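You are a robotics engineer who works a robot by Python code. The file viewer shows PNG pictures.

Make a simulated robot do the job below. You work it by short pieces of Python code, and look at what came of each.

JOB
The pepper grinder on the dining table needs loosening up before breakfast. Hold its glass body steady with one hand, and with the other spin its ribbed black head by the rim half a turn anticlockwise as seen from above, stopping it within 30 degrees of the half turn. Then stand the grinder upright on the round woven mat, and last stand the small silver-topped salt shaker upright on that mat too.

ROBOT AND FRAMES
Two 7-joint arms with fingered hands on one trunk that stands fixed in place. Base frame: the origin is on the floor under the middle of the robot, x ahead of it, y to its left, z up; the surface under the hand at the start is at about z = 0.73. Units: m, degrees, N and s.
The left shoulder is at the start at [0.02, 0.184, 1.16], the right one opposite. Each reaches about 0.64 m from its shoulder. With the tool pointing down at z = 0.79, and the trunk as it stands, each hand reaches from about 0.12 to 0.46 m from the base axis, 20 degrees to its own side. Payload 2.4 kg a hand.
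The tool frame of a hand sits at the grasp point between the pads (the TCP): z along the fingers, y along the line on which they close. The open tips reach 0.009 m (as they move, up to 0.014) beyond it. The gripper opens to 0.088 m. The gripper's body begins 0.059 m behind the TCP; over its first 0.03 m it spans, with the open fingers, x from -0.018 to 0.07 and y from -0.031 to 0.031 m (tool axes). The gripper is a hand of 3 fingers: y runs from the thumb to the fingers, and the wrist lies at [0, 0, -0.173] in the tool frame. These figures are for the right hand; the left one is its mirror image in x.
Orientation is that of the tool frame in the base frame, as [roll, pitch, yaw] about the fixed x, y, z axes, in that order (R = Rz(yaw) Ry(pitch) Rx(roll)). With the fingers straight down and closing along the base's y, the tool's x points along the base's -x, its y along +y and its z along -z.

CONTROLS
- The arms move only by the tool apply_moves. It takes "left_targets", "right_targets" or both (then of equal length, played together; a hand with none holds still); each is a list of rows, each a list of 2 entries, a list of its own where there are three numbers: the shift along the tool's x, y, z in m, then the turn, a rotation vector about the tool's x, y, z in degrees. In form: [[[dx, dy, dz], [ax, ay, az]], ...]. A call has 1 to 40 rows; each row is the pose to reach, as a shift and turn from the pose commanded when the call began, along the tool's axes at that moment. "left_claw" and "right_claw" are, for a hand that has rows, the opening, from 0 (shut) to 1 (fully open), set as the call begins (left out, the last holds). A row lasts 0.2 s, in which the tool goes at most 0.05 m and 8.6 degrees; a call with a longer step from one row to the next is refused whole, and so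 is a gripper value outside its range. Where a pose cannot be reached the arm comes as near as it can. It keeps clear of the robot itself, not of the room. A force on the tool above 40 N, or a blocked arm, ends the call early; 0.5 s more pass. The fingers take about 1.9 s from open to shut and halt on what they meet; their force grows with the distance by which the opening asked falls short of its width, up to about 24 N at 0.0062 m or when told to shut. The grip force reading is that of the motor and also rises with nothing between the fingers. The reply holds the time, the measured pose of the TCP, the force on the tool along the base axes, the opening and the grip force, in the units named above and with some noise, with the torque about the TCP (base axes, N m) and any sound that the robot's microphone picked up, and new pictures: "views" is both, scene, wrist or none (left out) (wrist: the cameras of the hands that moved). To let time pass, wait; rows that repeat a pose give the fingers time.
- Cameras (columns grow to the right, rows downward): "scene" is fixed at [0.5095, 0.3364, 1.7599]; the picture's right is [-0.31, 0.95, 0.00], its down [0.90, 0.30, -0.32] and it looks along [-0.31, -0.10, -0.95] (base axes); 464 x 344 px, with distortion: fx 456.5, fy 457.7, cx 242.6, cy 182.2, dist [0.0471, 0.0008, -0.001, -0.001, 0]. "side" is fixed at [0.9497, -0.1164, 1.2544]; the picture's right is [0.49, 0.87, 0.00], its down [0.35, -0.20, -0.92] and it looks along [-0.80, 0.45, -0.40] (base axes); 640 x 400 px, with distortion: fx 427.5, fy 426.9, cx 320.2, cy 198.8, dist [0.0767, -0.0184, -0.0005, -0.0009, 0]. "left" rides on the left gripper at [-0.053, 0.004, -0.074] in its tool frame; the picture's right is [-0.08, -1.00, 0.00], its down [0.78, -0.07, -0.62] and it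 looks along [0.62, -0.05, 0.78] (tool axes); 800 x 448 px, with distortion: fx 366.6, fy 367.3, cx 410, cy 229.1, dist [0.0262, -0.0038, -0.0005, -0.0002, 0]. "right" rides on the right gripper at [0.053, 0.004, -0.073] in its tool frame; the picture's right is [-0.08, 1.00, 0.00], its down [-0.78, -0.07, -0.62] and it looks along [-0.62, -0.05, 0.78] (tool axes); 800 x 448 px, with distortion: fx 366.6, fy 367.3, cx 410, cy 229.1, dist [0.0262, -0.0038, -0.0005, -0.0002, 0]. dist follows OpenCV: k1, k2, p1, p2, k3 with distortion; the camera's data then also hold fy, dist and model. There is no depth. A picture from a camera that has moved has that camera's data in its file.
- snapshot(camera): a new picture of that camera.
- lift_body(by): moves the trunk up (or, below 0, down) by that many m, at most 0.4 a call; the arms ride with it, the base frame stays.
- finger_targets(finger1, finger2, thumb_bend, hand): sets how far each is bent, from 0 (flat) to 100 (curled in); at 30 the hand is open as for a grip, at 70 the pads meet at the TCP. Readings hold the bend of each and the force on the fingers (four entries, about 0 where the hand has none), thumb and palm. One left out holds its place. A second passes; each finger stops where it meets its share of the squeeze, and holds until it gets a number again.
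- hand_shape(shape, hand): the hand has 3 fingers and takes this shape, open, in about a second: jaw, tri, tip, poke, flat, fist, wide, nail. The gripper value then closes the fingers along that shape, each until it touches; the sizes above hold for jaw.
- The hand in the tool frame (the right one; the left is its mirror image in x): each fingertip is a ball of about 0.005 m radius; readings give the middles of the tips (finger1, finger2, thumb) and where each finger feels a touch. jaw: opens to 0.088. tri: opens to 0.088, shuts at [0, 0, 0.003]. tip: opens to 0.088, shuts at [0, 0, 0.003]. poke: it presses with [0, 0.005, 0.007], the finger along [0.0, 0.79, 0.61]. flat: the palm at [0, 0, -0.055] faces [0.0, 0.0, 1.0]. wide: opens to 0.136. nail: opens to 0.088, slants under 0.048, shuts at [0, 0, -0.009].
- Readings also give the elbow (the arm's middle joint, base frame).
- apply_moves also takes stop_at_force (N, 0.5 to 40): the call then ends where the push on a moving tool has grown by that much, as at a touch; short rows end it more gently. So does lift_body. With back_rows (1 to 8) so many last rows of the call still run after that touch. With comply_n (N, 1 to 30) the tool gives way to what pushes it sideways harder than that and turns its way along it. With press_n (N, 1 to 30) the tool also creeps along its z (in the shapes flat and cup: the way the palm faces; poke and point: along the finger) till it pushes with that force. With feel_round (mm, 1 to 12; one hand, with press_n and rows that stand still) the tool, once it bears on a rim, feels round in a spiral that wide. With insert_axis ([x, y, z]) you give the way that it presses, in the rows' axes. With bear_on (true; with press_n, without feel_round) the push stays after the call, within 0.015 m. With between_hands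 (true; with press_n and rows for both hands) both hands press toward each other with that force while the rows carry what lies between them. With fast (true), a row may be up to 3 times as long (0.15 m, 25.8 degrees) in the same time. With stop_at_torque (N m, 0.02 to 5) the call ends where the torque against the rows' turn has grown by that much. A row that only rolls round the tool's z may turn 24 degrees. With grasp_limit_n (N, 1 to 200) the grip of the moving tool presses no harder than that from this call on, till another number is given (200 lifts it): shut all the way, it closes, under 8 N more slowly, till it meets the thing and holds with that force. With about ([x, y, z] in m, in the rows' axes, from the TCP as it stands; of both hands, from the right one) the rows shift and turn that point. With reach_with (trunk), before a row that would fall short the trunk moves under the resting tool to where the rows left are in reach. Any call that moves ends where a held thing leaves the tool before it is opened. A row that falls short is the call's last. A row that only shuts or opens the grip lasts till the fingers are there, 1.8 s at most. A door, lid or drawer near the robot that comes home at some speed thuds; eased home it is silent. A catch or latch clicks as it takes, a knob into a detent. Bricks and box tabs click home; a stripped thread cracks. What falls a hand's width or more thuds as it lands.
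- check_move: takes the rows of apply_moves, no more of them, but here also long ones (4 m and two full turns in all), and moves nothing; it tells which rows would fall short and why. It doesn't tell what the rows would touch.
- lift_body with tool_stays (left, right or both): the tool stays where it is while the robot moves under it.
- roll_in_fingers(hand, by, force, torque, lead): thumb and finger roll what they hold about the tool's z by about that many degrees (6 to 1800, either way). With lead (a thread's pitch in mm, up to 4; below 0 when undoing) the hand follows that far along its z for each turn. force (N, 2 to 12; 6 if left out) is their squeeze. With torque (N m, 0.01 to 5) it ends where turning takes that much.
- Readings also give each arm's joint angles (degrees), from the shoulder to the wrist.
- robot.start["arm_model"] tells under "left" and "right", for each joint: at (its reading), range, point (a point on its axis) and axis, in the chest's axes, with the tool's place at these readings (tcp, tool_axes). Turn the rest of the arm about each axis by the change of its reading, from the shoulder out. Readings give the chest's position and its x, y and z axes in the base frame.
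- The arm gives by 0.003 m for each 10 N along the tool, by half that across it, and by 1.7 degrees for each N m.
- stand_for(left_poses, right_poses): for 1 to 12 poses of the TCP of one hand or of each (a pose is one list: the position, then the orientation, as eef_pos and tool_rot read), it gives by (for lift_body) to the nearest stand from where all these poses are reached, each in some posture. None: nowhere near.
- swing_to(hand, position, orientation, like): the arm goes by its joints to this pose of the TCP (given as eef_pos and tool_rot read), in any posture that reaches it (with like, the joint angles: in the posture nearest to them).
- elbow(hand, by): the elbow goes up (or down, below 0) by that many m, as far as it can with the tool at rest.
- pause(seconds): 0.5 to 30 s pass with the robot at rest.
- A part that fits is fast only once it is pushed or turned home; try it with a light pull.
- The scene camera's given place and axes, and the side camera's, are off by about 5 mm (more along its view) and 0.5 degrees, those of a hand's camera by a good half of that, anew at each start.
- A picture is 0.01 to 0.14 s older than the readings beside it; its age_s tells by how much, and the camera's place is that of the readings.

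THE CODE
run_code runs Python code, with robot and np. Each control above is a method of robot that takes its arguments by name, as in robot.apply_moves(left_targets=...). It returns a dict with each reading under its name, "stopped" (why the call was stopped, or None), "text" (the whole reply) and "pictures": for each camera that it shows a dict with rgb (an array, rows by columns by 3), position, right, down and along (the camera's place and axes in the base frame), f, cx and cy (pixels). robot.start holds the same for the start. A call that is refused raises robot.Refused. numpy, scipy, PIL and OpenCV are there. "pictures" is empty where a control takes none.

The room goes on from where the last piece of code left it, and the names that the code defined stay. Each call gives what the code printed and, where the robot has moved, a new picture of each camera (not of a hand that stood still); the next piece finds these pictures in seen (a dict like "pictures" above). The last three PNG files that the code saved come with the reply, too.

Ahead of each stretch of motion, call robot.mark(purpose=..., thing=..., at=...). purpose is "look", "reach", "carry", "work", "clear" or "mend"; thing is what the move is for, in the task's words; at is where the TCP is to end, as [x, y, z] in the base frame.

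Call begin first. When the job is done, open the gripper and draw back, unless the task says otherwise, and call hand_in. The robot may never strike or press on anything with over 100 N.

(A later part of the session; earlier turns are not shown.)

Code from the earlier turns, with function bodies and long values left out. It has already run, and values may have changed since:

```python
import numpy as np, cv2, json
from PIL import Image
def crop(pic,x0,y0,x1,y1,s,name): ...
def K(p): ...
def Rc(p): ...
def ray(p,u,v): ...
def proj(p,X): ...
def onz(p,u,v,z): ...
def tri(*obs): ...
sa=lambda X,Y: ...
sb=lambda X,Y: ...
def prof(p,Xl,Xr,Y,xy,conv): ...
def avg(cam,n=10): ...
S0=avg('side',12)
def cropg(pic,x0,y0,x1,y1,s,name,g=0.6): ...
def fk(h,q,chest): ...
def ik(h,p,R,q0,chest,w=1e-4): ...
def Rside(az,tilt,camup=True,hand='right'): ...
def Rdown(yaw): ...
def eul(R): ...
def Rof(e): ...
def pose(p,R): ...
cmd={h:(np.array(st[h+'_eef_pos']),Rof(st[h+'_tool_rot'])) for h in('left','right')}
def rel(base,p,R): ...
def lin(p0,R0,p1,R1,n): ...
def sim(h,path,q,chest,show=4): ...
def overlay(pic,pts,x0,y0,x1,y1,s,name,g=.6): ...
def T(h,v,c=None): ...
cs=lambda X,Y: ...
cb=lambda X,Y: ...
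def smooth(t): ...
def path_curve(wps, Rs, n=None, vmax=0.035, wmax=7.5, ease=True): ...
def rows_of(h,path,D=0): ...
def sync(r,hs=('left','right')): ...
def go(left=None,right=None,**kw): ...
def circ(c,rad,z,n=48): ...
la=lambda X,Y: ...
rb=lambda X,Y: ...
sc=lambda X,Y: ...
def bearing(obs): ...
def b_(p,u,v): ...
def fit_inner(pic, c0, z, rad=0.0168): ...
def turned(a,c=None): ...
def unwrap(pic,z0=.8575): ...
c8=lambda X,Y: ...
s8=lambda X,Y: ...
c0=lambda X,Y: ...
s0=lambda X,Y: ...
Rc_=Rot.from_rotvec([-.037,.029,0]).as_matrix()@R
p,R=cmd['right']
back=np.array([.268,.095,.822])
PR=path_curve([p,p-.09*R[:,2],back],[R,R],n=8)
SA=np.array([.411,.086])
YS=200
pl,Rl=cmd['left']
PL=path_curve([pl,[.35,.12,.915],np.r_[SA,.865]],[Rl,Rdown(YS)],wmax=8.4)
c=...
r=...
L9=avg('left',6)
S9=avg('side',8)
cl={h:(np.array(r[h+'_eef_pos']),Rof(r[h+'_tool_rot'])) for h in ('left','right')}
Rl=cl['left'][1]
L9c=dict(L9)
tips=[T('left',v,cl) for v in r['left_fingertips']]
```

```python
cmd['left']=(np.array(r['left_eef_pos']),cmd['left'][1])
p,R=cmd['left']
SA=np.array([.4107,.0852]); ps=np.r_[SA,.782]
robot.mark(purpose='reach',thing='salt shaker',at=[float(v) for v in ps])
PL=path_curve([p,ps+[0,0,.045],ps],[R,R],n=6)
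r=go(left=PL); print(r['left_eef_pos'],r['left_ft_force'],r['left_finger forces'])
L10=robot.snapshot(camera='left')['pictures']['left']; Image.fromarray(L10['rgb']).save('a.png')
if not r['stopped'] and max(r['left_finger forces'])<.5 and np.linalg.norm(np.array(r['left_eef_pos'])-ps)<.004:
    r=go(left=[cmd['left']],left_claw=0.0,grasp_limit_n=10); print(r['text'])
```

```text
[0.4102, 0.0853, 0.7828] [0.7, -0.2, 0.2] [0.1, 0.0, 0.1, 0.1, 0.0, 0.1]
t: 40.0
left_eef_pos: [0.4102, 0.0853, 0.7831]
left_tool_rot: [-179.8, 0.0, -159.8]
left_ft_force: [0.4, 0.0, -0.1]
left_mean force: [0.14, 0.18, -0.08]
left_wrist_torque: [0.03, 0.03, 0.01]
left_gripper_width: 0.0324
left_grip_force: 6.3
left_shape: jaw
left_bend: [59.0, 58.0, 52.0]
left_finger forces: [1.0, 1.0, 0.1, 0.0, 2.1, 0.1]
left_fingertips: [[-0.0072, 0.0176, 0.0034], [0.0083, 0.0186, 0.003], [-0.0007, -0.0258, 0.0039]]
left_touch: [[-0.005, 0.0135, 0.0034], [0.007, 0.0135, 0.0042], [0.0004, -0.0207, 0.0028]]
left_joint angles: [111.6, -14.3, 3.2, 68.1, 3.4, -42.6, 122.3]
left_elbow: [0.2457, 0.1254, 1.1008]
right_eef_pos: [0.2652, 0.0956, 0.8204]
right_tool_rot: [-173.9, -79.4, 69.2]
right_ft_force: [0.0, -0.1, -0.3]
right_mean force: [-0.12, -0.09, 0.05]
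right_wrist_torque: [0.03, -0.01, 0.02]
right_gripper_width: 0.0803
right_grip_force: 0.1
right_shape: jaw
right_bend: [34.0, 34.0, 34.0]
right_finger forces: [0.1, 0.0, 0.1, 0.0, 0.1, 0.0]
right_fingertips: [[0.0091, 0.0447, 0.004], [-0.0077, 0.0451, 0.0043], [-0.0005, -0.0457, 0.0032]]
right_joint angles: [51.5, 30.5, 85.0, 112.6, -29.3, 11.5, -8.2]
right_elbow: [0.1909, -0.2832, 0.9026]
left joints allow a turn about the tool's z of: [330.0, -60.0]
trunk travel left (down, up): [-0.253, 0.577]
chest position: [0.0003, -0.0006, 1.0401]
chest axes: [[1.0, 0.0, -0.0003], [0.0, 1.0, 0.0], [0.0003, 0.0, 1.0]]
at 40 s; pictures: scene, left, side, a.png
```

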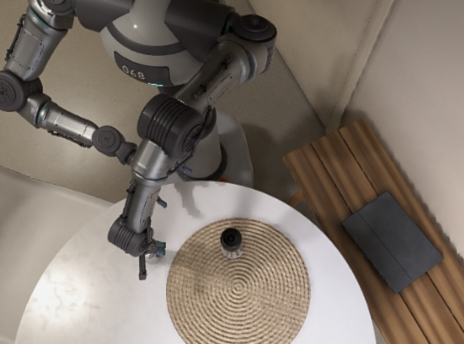

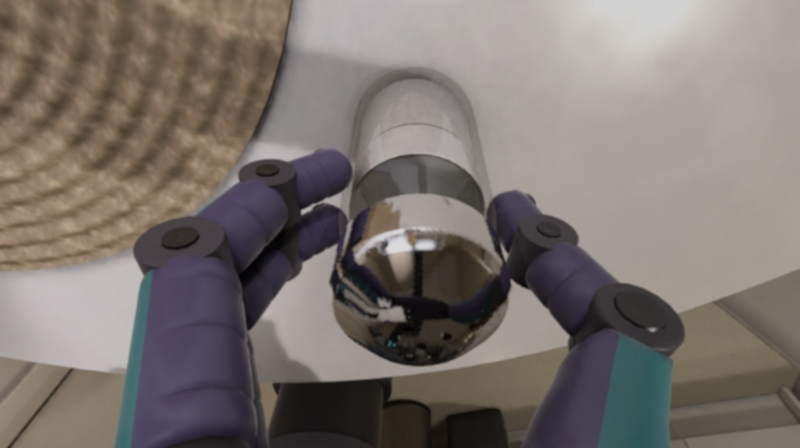

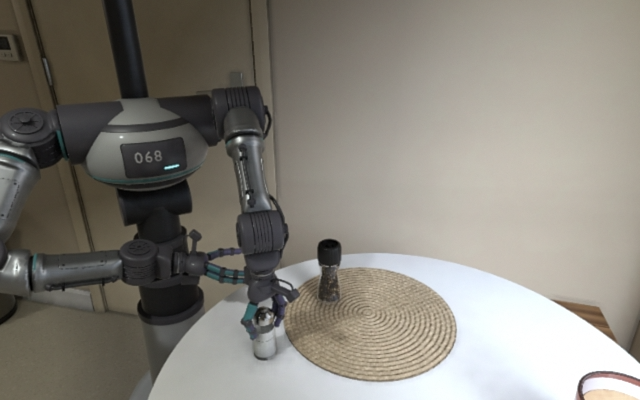

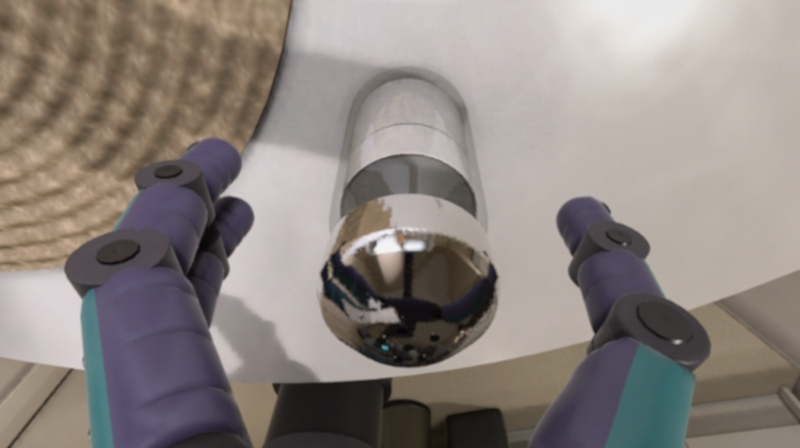

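```python
p,R=cmd['left']
pd=np.array([.442,.213,p[2]+.004]); end=pd+[0,0,.007]
robot.mark(purpose='carry',thing='salt shaker',at=[float(v) for v in pd])
PL=[(p+[0,0,.002],R)]+path_curve([p+[0,0,.002],p+[0,0,.042],end+[0,0,.025],end],[R,R],n=9)
c=robot.check_move(left_targets=rows_of('left',PL+[(pd-[0,0,.005],R)])); print(c['text'][:300])
assert c['text'].startswith('every row')
r=go(left=PL); print(r['text'])
S10=avg('side',6); cropg(S10,280,230,420,380,6,'a.png',g=.9)
```

```text
every row is in reach
left fingertips at the last pose, as now bent (base frame): [[0.441, 0.234, 0.779], [0.426, 0.229, 0.779], [0.449, 0.19, 0.779]]
t: 42.6
left_eef_pos: [0.4407, 0.2155, 0.7935]
left_tool_rot: [-179.8, 0.0, -159.8]
left_ft_force: [-0.2, -1.1, -1.6]
left_wrist_torque: [-0.04, -0.05, -0.03]
left_gripper_width: 0.0304
left_grip_force: 10.0
left_shape: jaw
left_bend: [59.0, 58.0, 53.0]
left_finger forces: [4.1, 4.8, 0.0, 0.0, 8.5, 0.0]
left_fingertips: [[-0.008, 0.0178, 0.0022], [0.0082, 0.0178, 0.0024], [0.0004, -0.0249, 0.0033]]
left_touch: [[-0.0059, 0.014, 0.0032], [0.0073, 0.0152, 0.0038], [0.0009, -0.0214, 0.0037]]
left_joint angles: [108.1, 4.0, -1.4, 58.3, 0.4, -49.5, 105.8]
left_elbow: [0.2553, 0.2024, 1.0879]
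right_eef_pos: [0.2656, 0.0958, 0.8207]
right_tool_rot: [-173.9, -79.4, 69.2]
right_ft_force: [-0.5, 0.3, 0.2]
right_wrist_torque: [-0.01, -0.01, -0.01]
right_gripper_width: 0.0803
right_grip_force: 0.1
right_shape: jaw
right_bend: [34.0, 34.0, 34.0]
right_finger forces: [0.0, 0.1, 0.1, 0.0, 0.0, 0.0]
right_fingertips: [[0.0091, 0.0447, 0.004], [-0.0077, 0.0451, 0.0043], [-0.0005, -0.0457, 0.0032]]
right_joint angles: [51.5, 30.5, 85.0, 112.6, -29.3, 11.5, -8.2]
right_elbow: [0.1909, -0.2832, 0.9026]
left joints allow a turn about the tool's z of: [300.0, -80.0]
trunk travel left (down, up): [-0.253, 0.577]
chest position: [0.0004, -0.0006, 1.0401]
chest axes: [[1.0, 0.0, -0.0003], [0.0, 1.0, 0.0], [0.0003, 0.0, 1.0]]
at 43 s; pictures: scene, left, side, a.png
```

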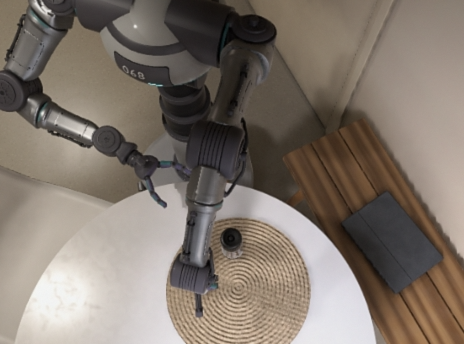

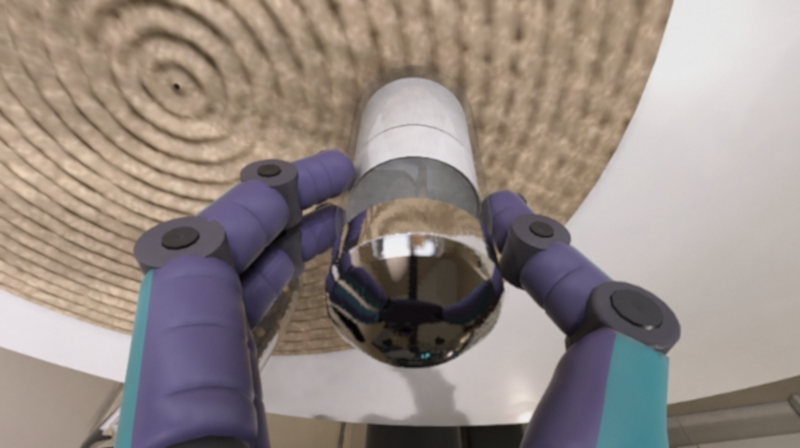

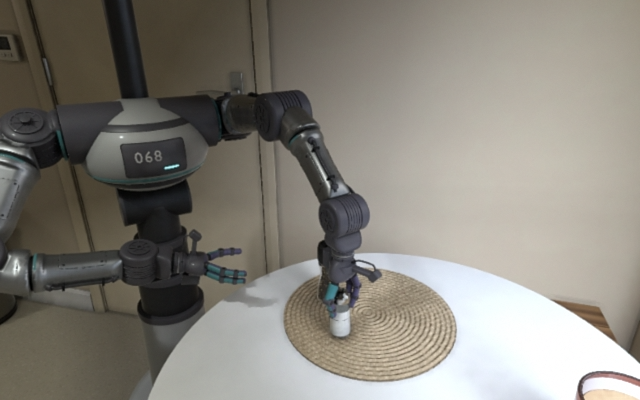

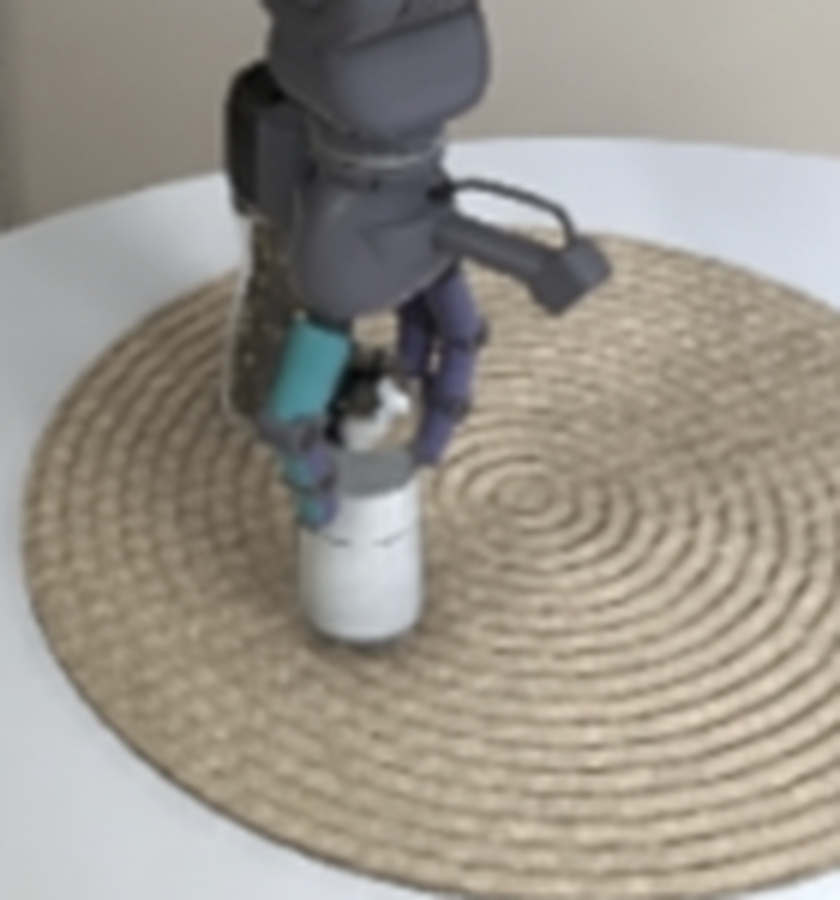

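```python
p,R=cmd['left']
r=go(left=[(p-[0,0,d],R) for d in (.003,.005,.0065,.0075)],stop_at_force=4); print(r['left_eef_pos'],r['left_ft_force'],r['left_wrist_torque'],r['left_finger forces'])
```

```text
[0.442, 0.2145, 0.7868] [-0.2, -0.1, 0.9] [0.03, 0.02, -0.04] [4.4, 4.8, 0.0, 0.1, 8.9, 0.0]
at 44 s; pictures: scene, left, side
```

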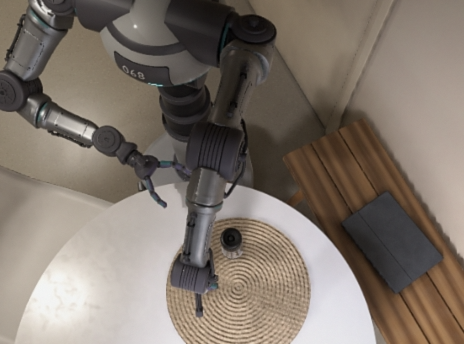

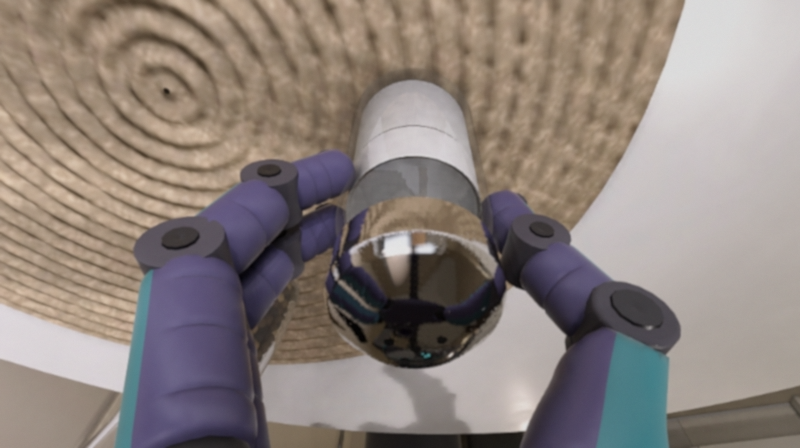

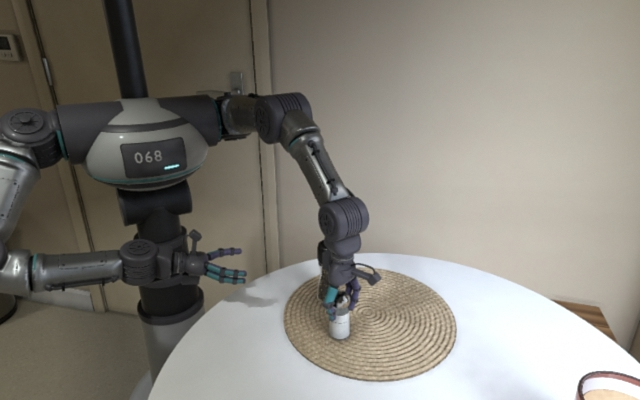

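```python
p,R=cmd['left']
up=np.array([.405,.19,.965])
robot.mark(purpose='clear',thing='salt shaker',at=[float(v) for v in up])
PL=path_curve([p,p+[0,0,.15],up],[R,R],n=8)
c=robot.check_move(left_targets=rows_of('left',PL)); print(c['text'][:200])
assert c['text'].startswith('every row')
r=go(left=[(p,R)],left_claw=0.9); print(r['left_gripper_width'],r['left_finger forces'])
if r['left_gripper_width']>.065:
    r=go(left=PL); print(r['text'])
S11=avg('side',8); C11=avg('scene',8)
cropg(S11,270,210,470,395,5,'a.png',g=.9); cropg(C11,150,200,330,344,5,'b.png',g=.9)
print('mat centre now/start in side picture diff',np.abs(S11['rgb'][330:385,380:460].astype(float)-S0['rgb'][330:385,380:460]).mean())
```

```text
every row is in reach
left fingertips at the last pose, as now bent (base frame): [[0.404, 0.211, 0.963], [0.389, 0.206, 0.963], [0.411, 0.169, 0.963]]
0.0788 [0.0, 0.1, 0.0, 0.0, 0.1, 0.0]
t: 47.4
left_eef_pos: [0.4016, 0.1934, 0.9649]
left_tool_rot: [-179.8, 0.1, -159.8]
left_ft_force: [0.7, -0.1, 0.3]
left_wrist_torque: [-0.03, -0.03, 0.01]
left_gripper_width: 0.0796
left_grip_force: 0.0
left_shape: jaw
left_bend: [34.0, 34.0, 34.0]
left_finger forces: [0.0, 0.1, 0.0, 0.0, 0.0, 0.0]
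left_fingertips: [[-0.0079, 0.0456, 0.0034], [0.0084, 0.0453, 0.0045], [-0.0002, -0.0461, 0.003]]
left_joint angles: [141.3, 1.3, -0.5, 76.4, -0.5, -64.6, 109.3]
left_elbow: [0.1899, 0.1909, 1.2087]
right_eef_pos: [0.2655, 0.0957, 0.8207]
right_tool_rot: [-173.9, -79.4, 69.2]
right_ft_force: [0.0, 0.1, -0.1]
right_wrist_torque: [0.0, -0.01, 0.01]
right_gripper_width: 0.0803
right_grip_force: 0.2
right_shape: jaw
right_bend: [34.0, 34.0, 34.0]
right_finger forces: [0.0, 0.0, 0.1, 0.0, 0.0, 0.0]
right_fingertips: [[0.0091, 0.0447, 0.004], [-0.0077, 0.0451, 0.0043], [-0.0005, -0.0457, 0.0032]]
right_joint angles: [51.9, 30.6, 84.8, 112.9, -29.0, 11.7, -8.1]
right_elbow: [0.1877, -0.2872, 0.9026]
left joints allow a turn about the tool's z of: [320.0, -90.0]
trunk travel left (down, up): [-0.253, 0.577]
chest position: [0.0, -0.0011, 1.0382]
chest axes: [[1.0, 0.0, -0.0002], [0.0, 1.0, 0.0001], [0.0002, -0.0001, 1.0]]
mat centre now/start in side picture diff 1.5240151515151514
at 47 s; pictures: scene, left, side, a.png, b.png
```

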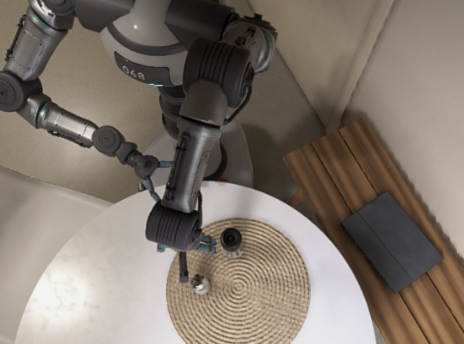

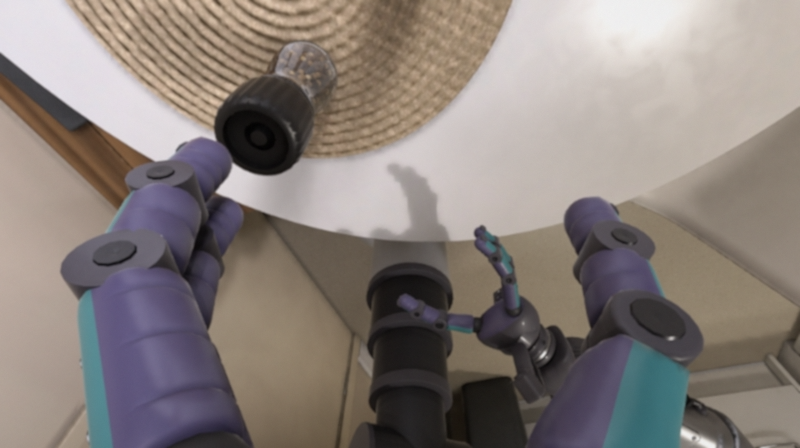

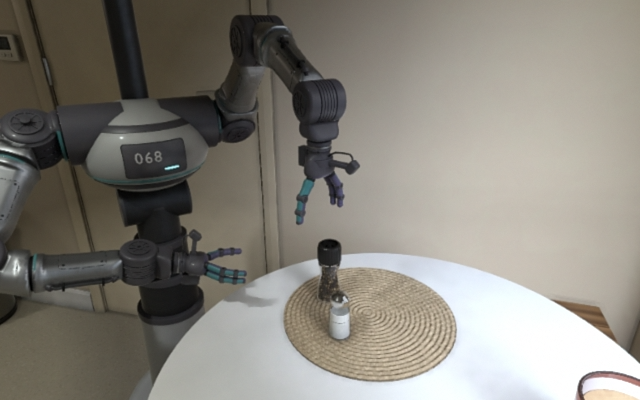

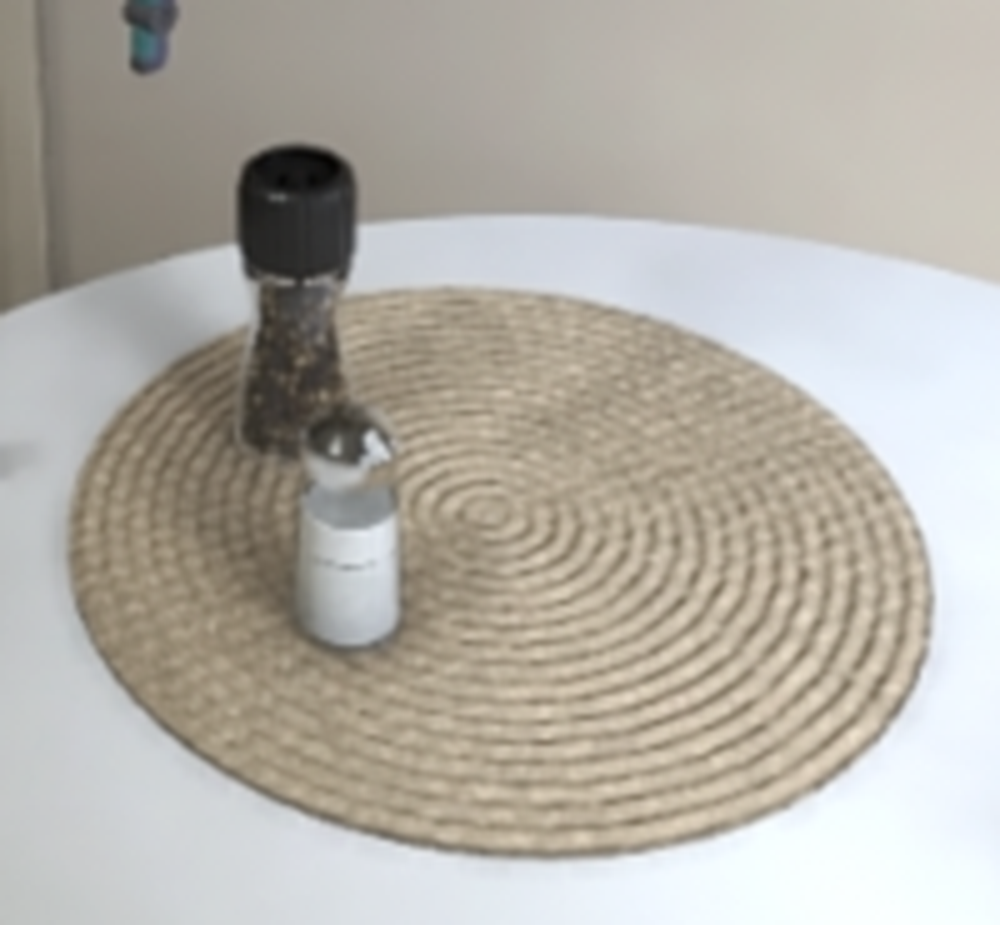

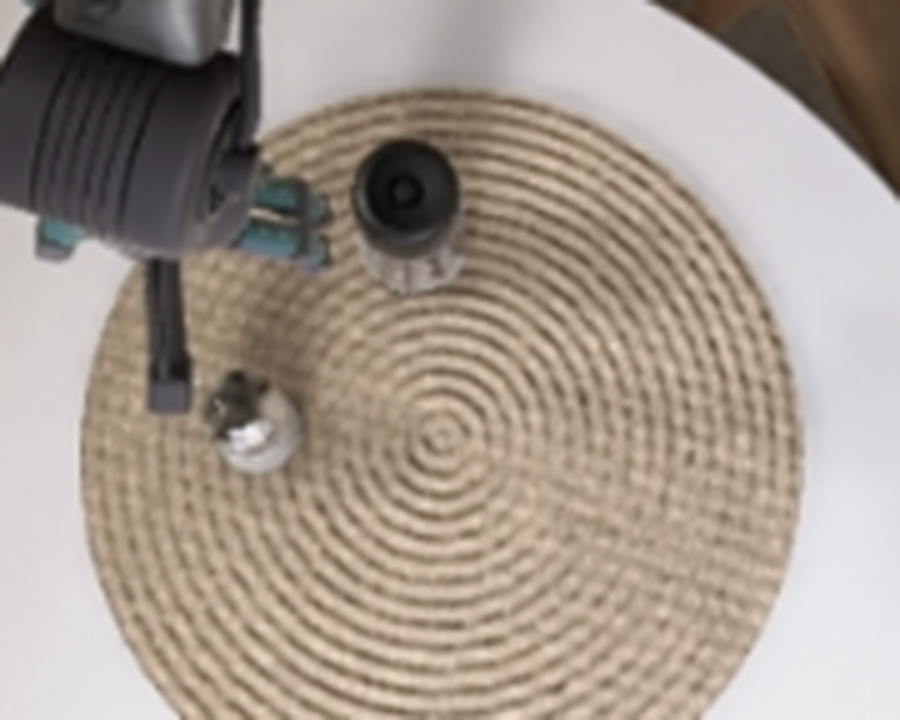

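Request:
hand_in()

```text
Handed in.
```

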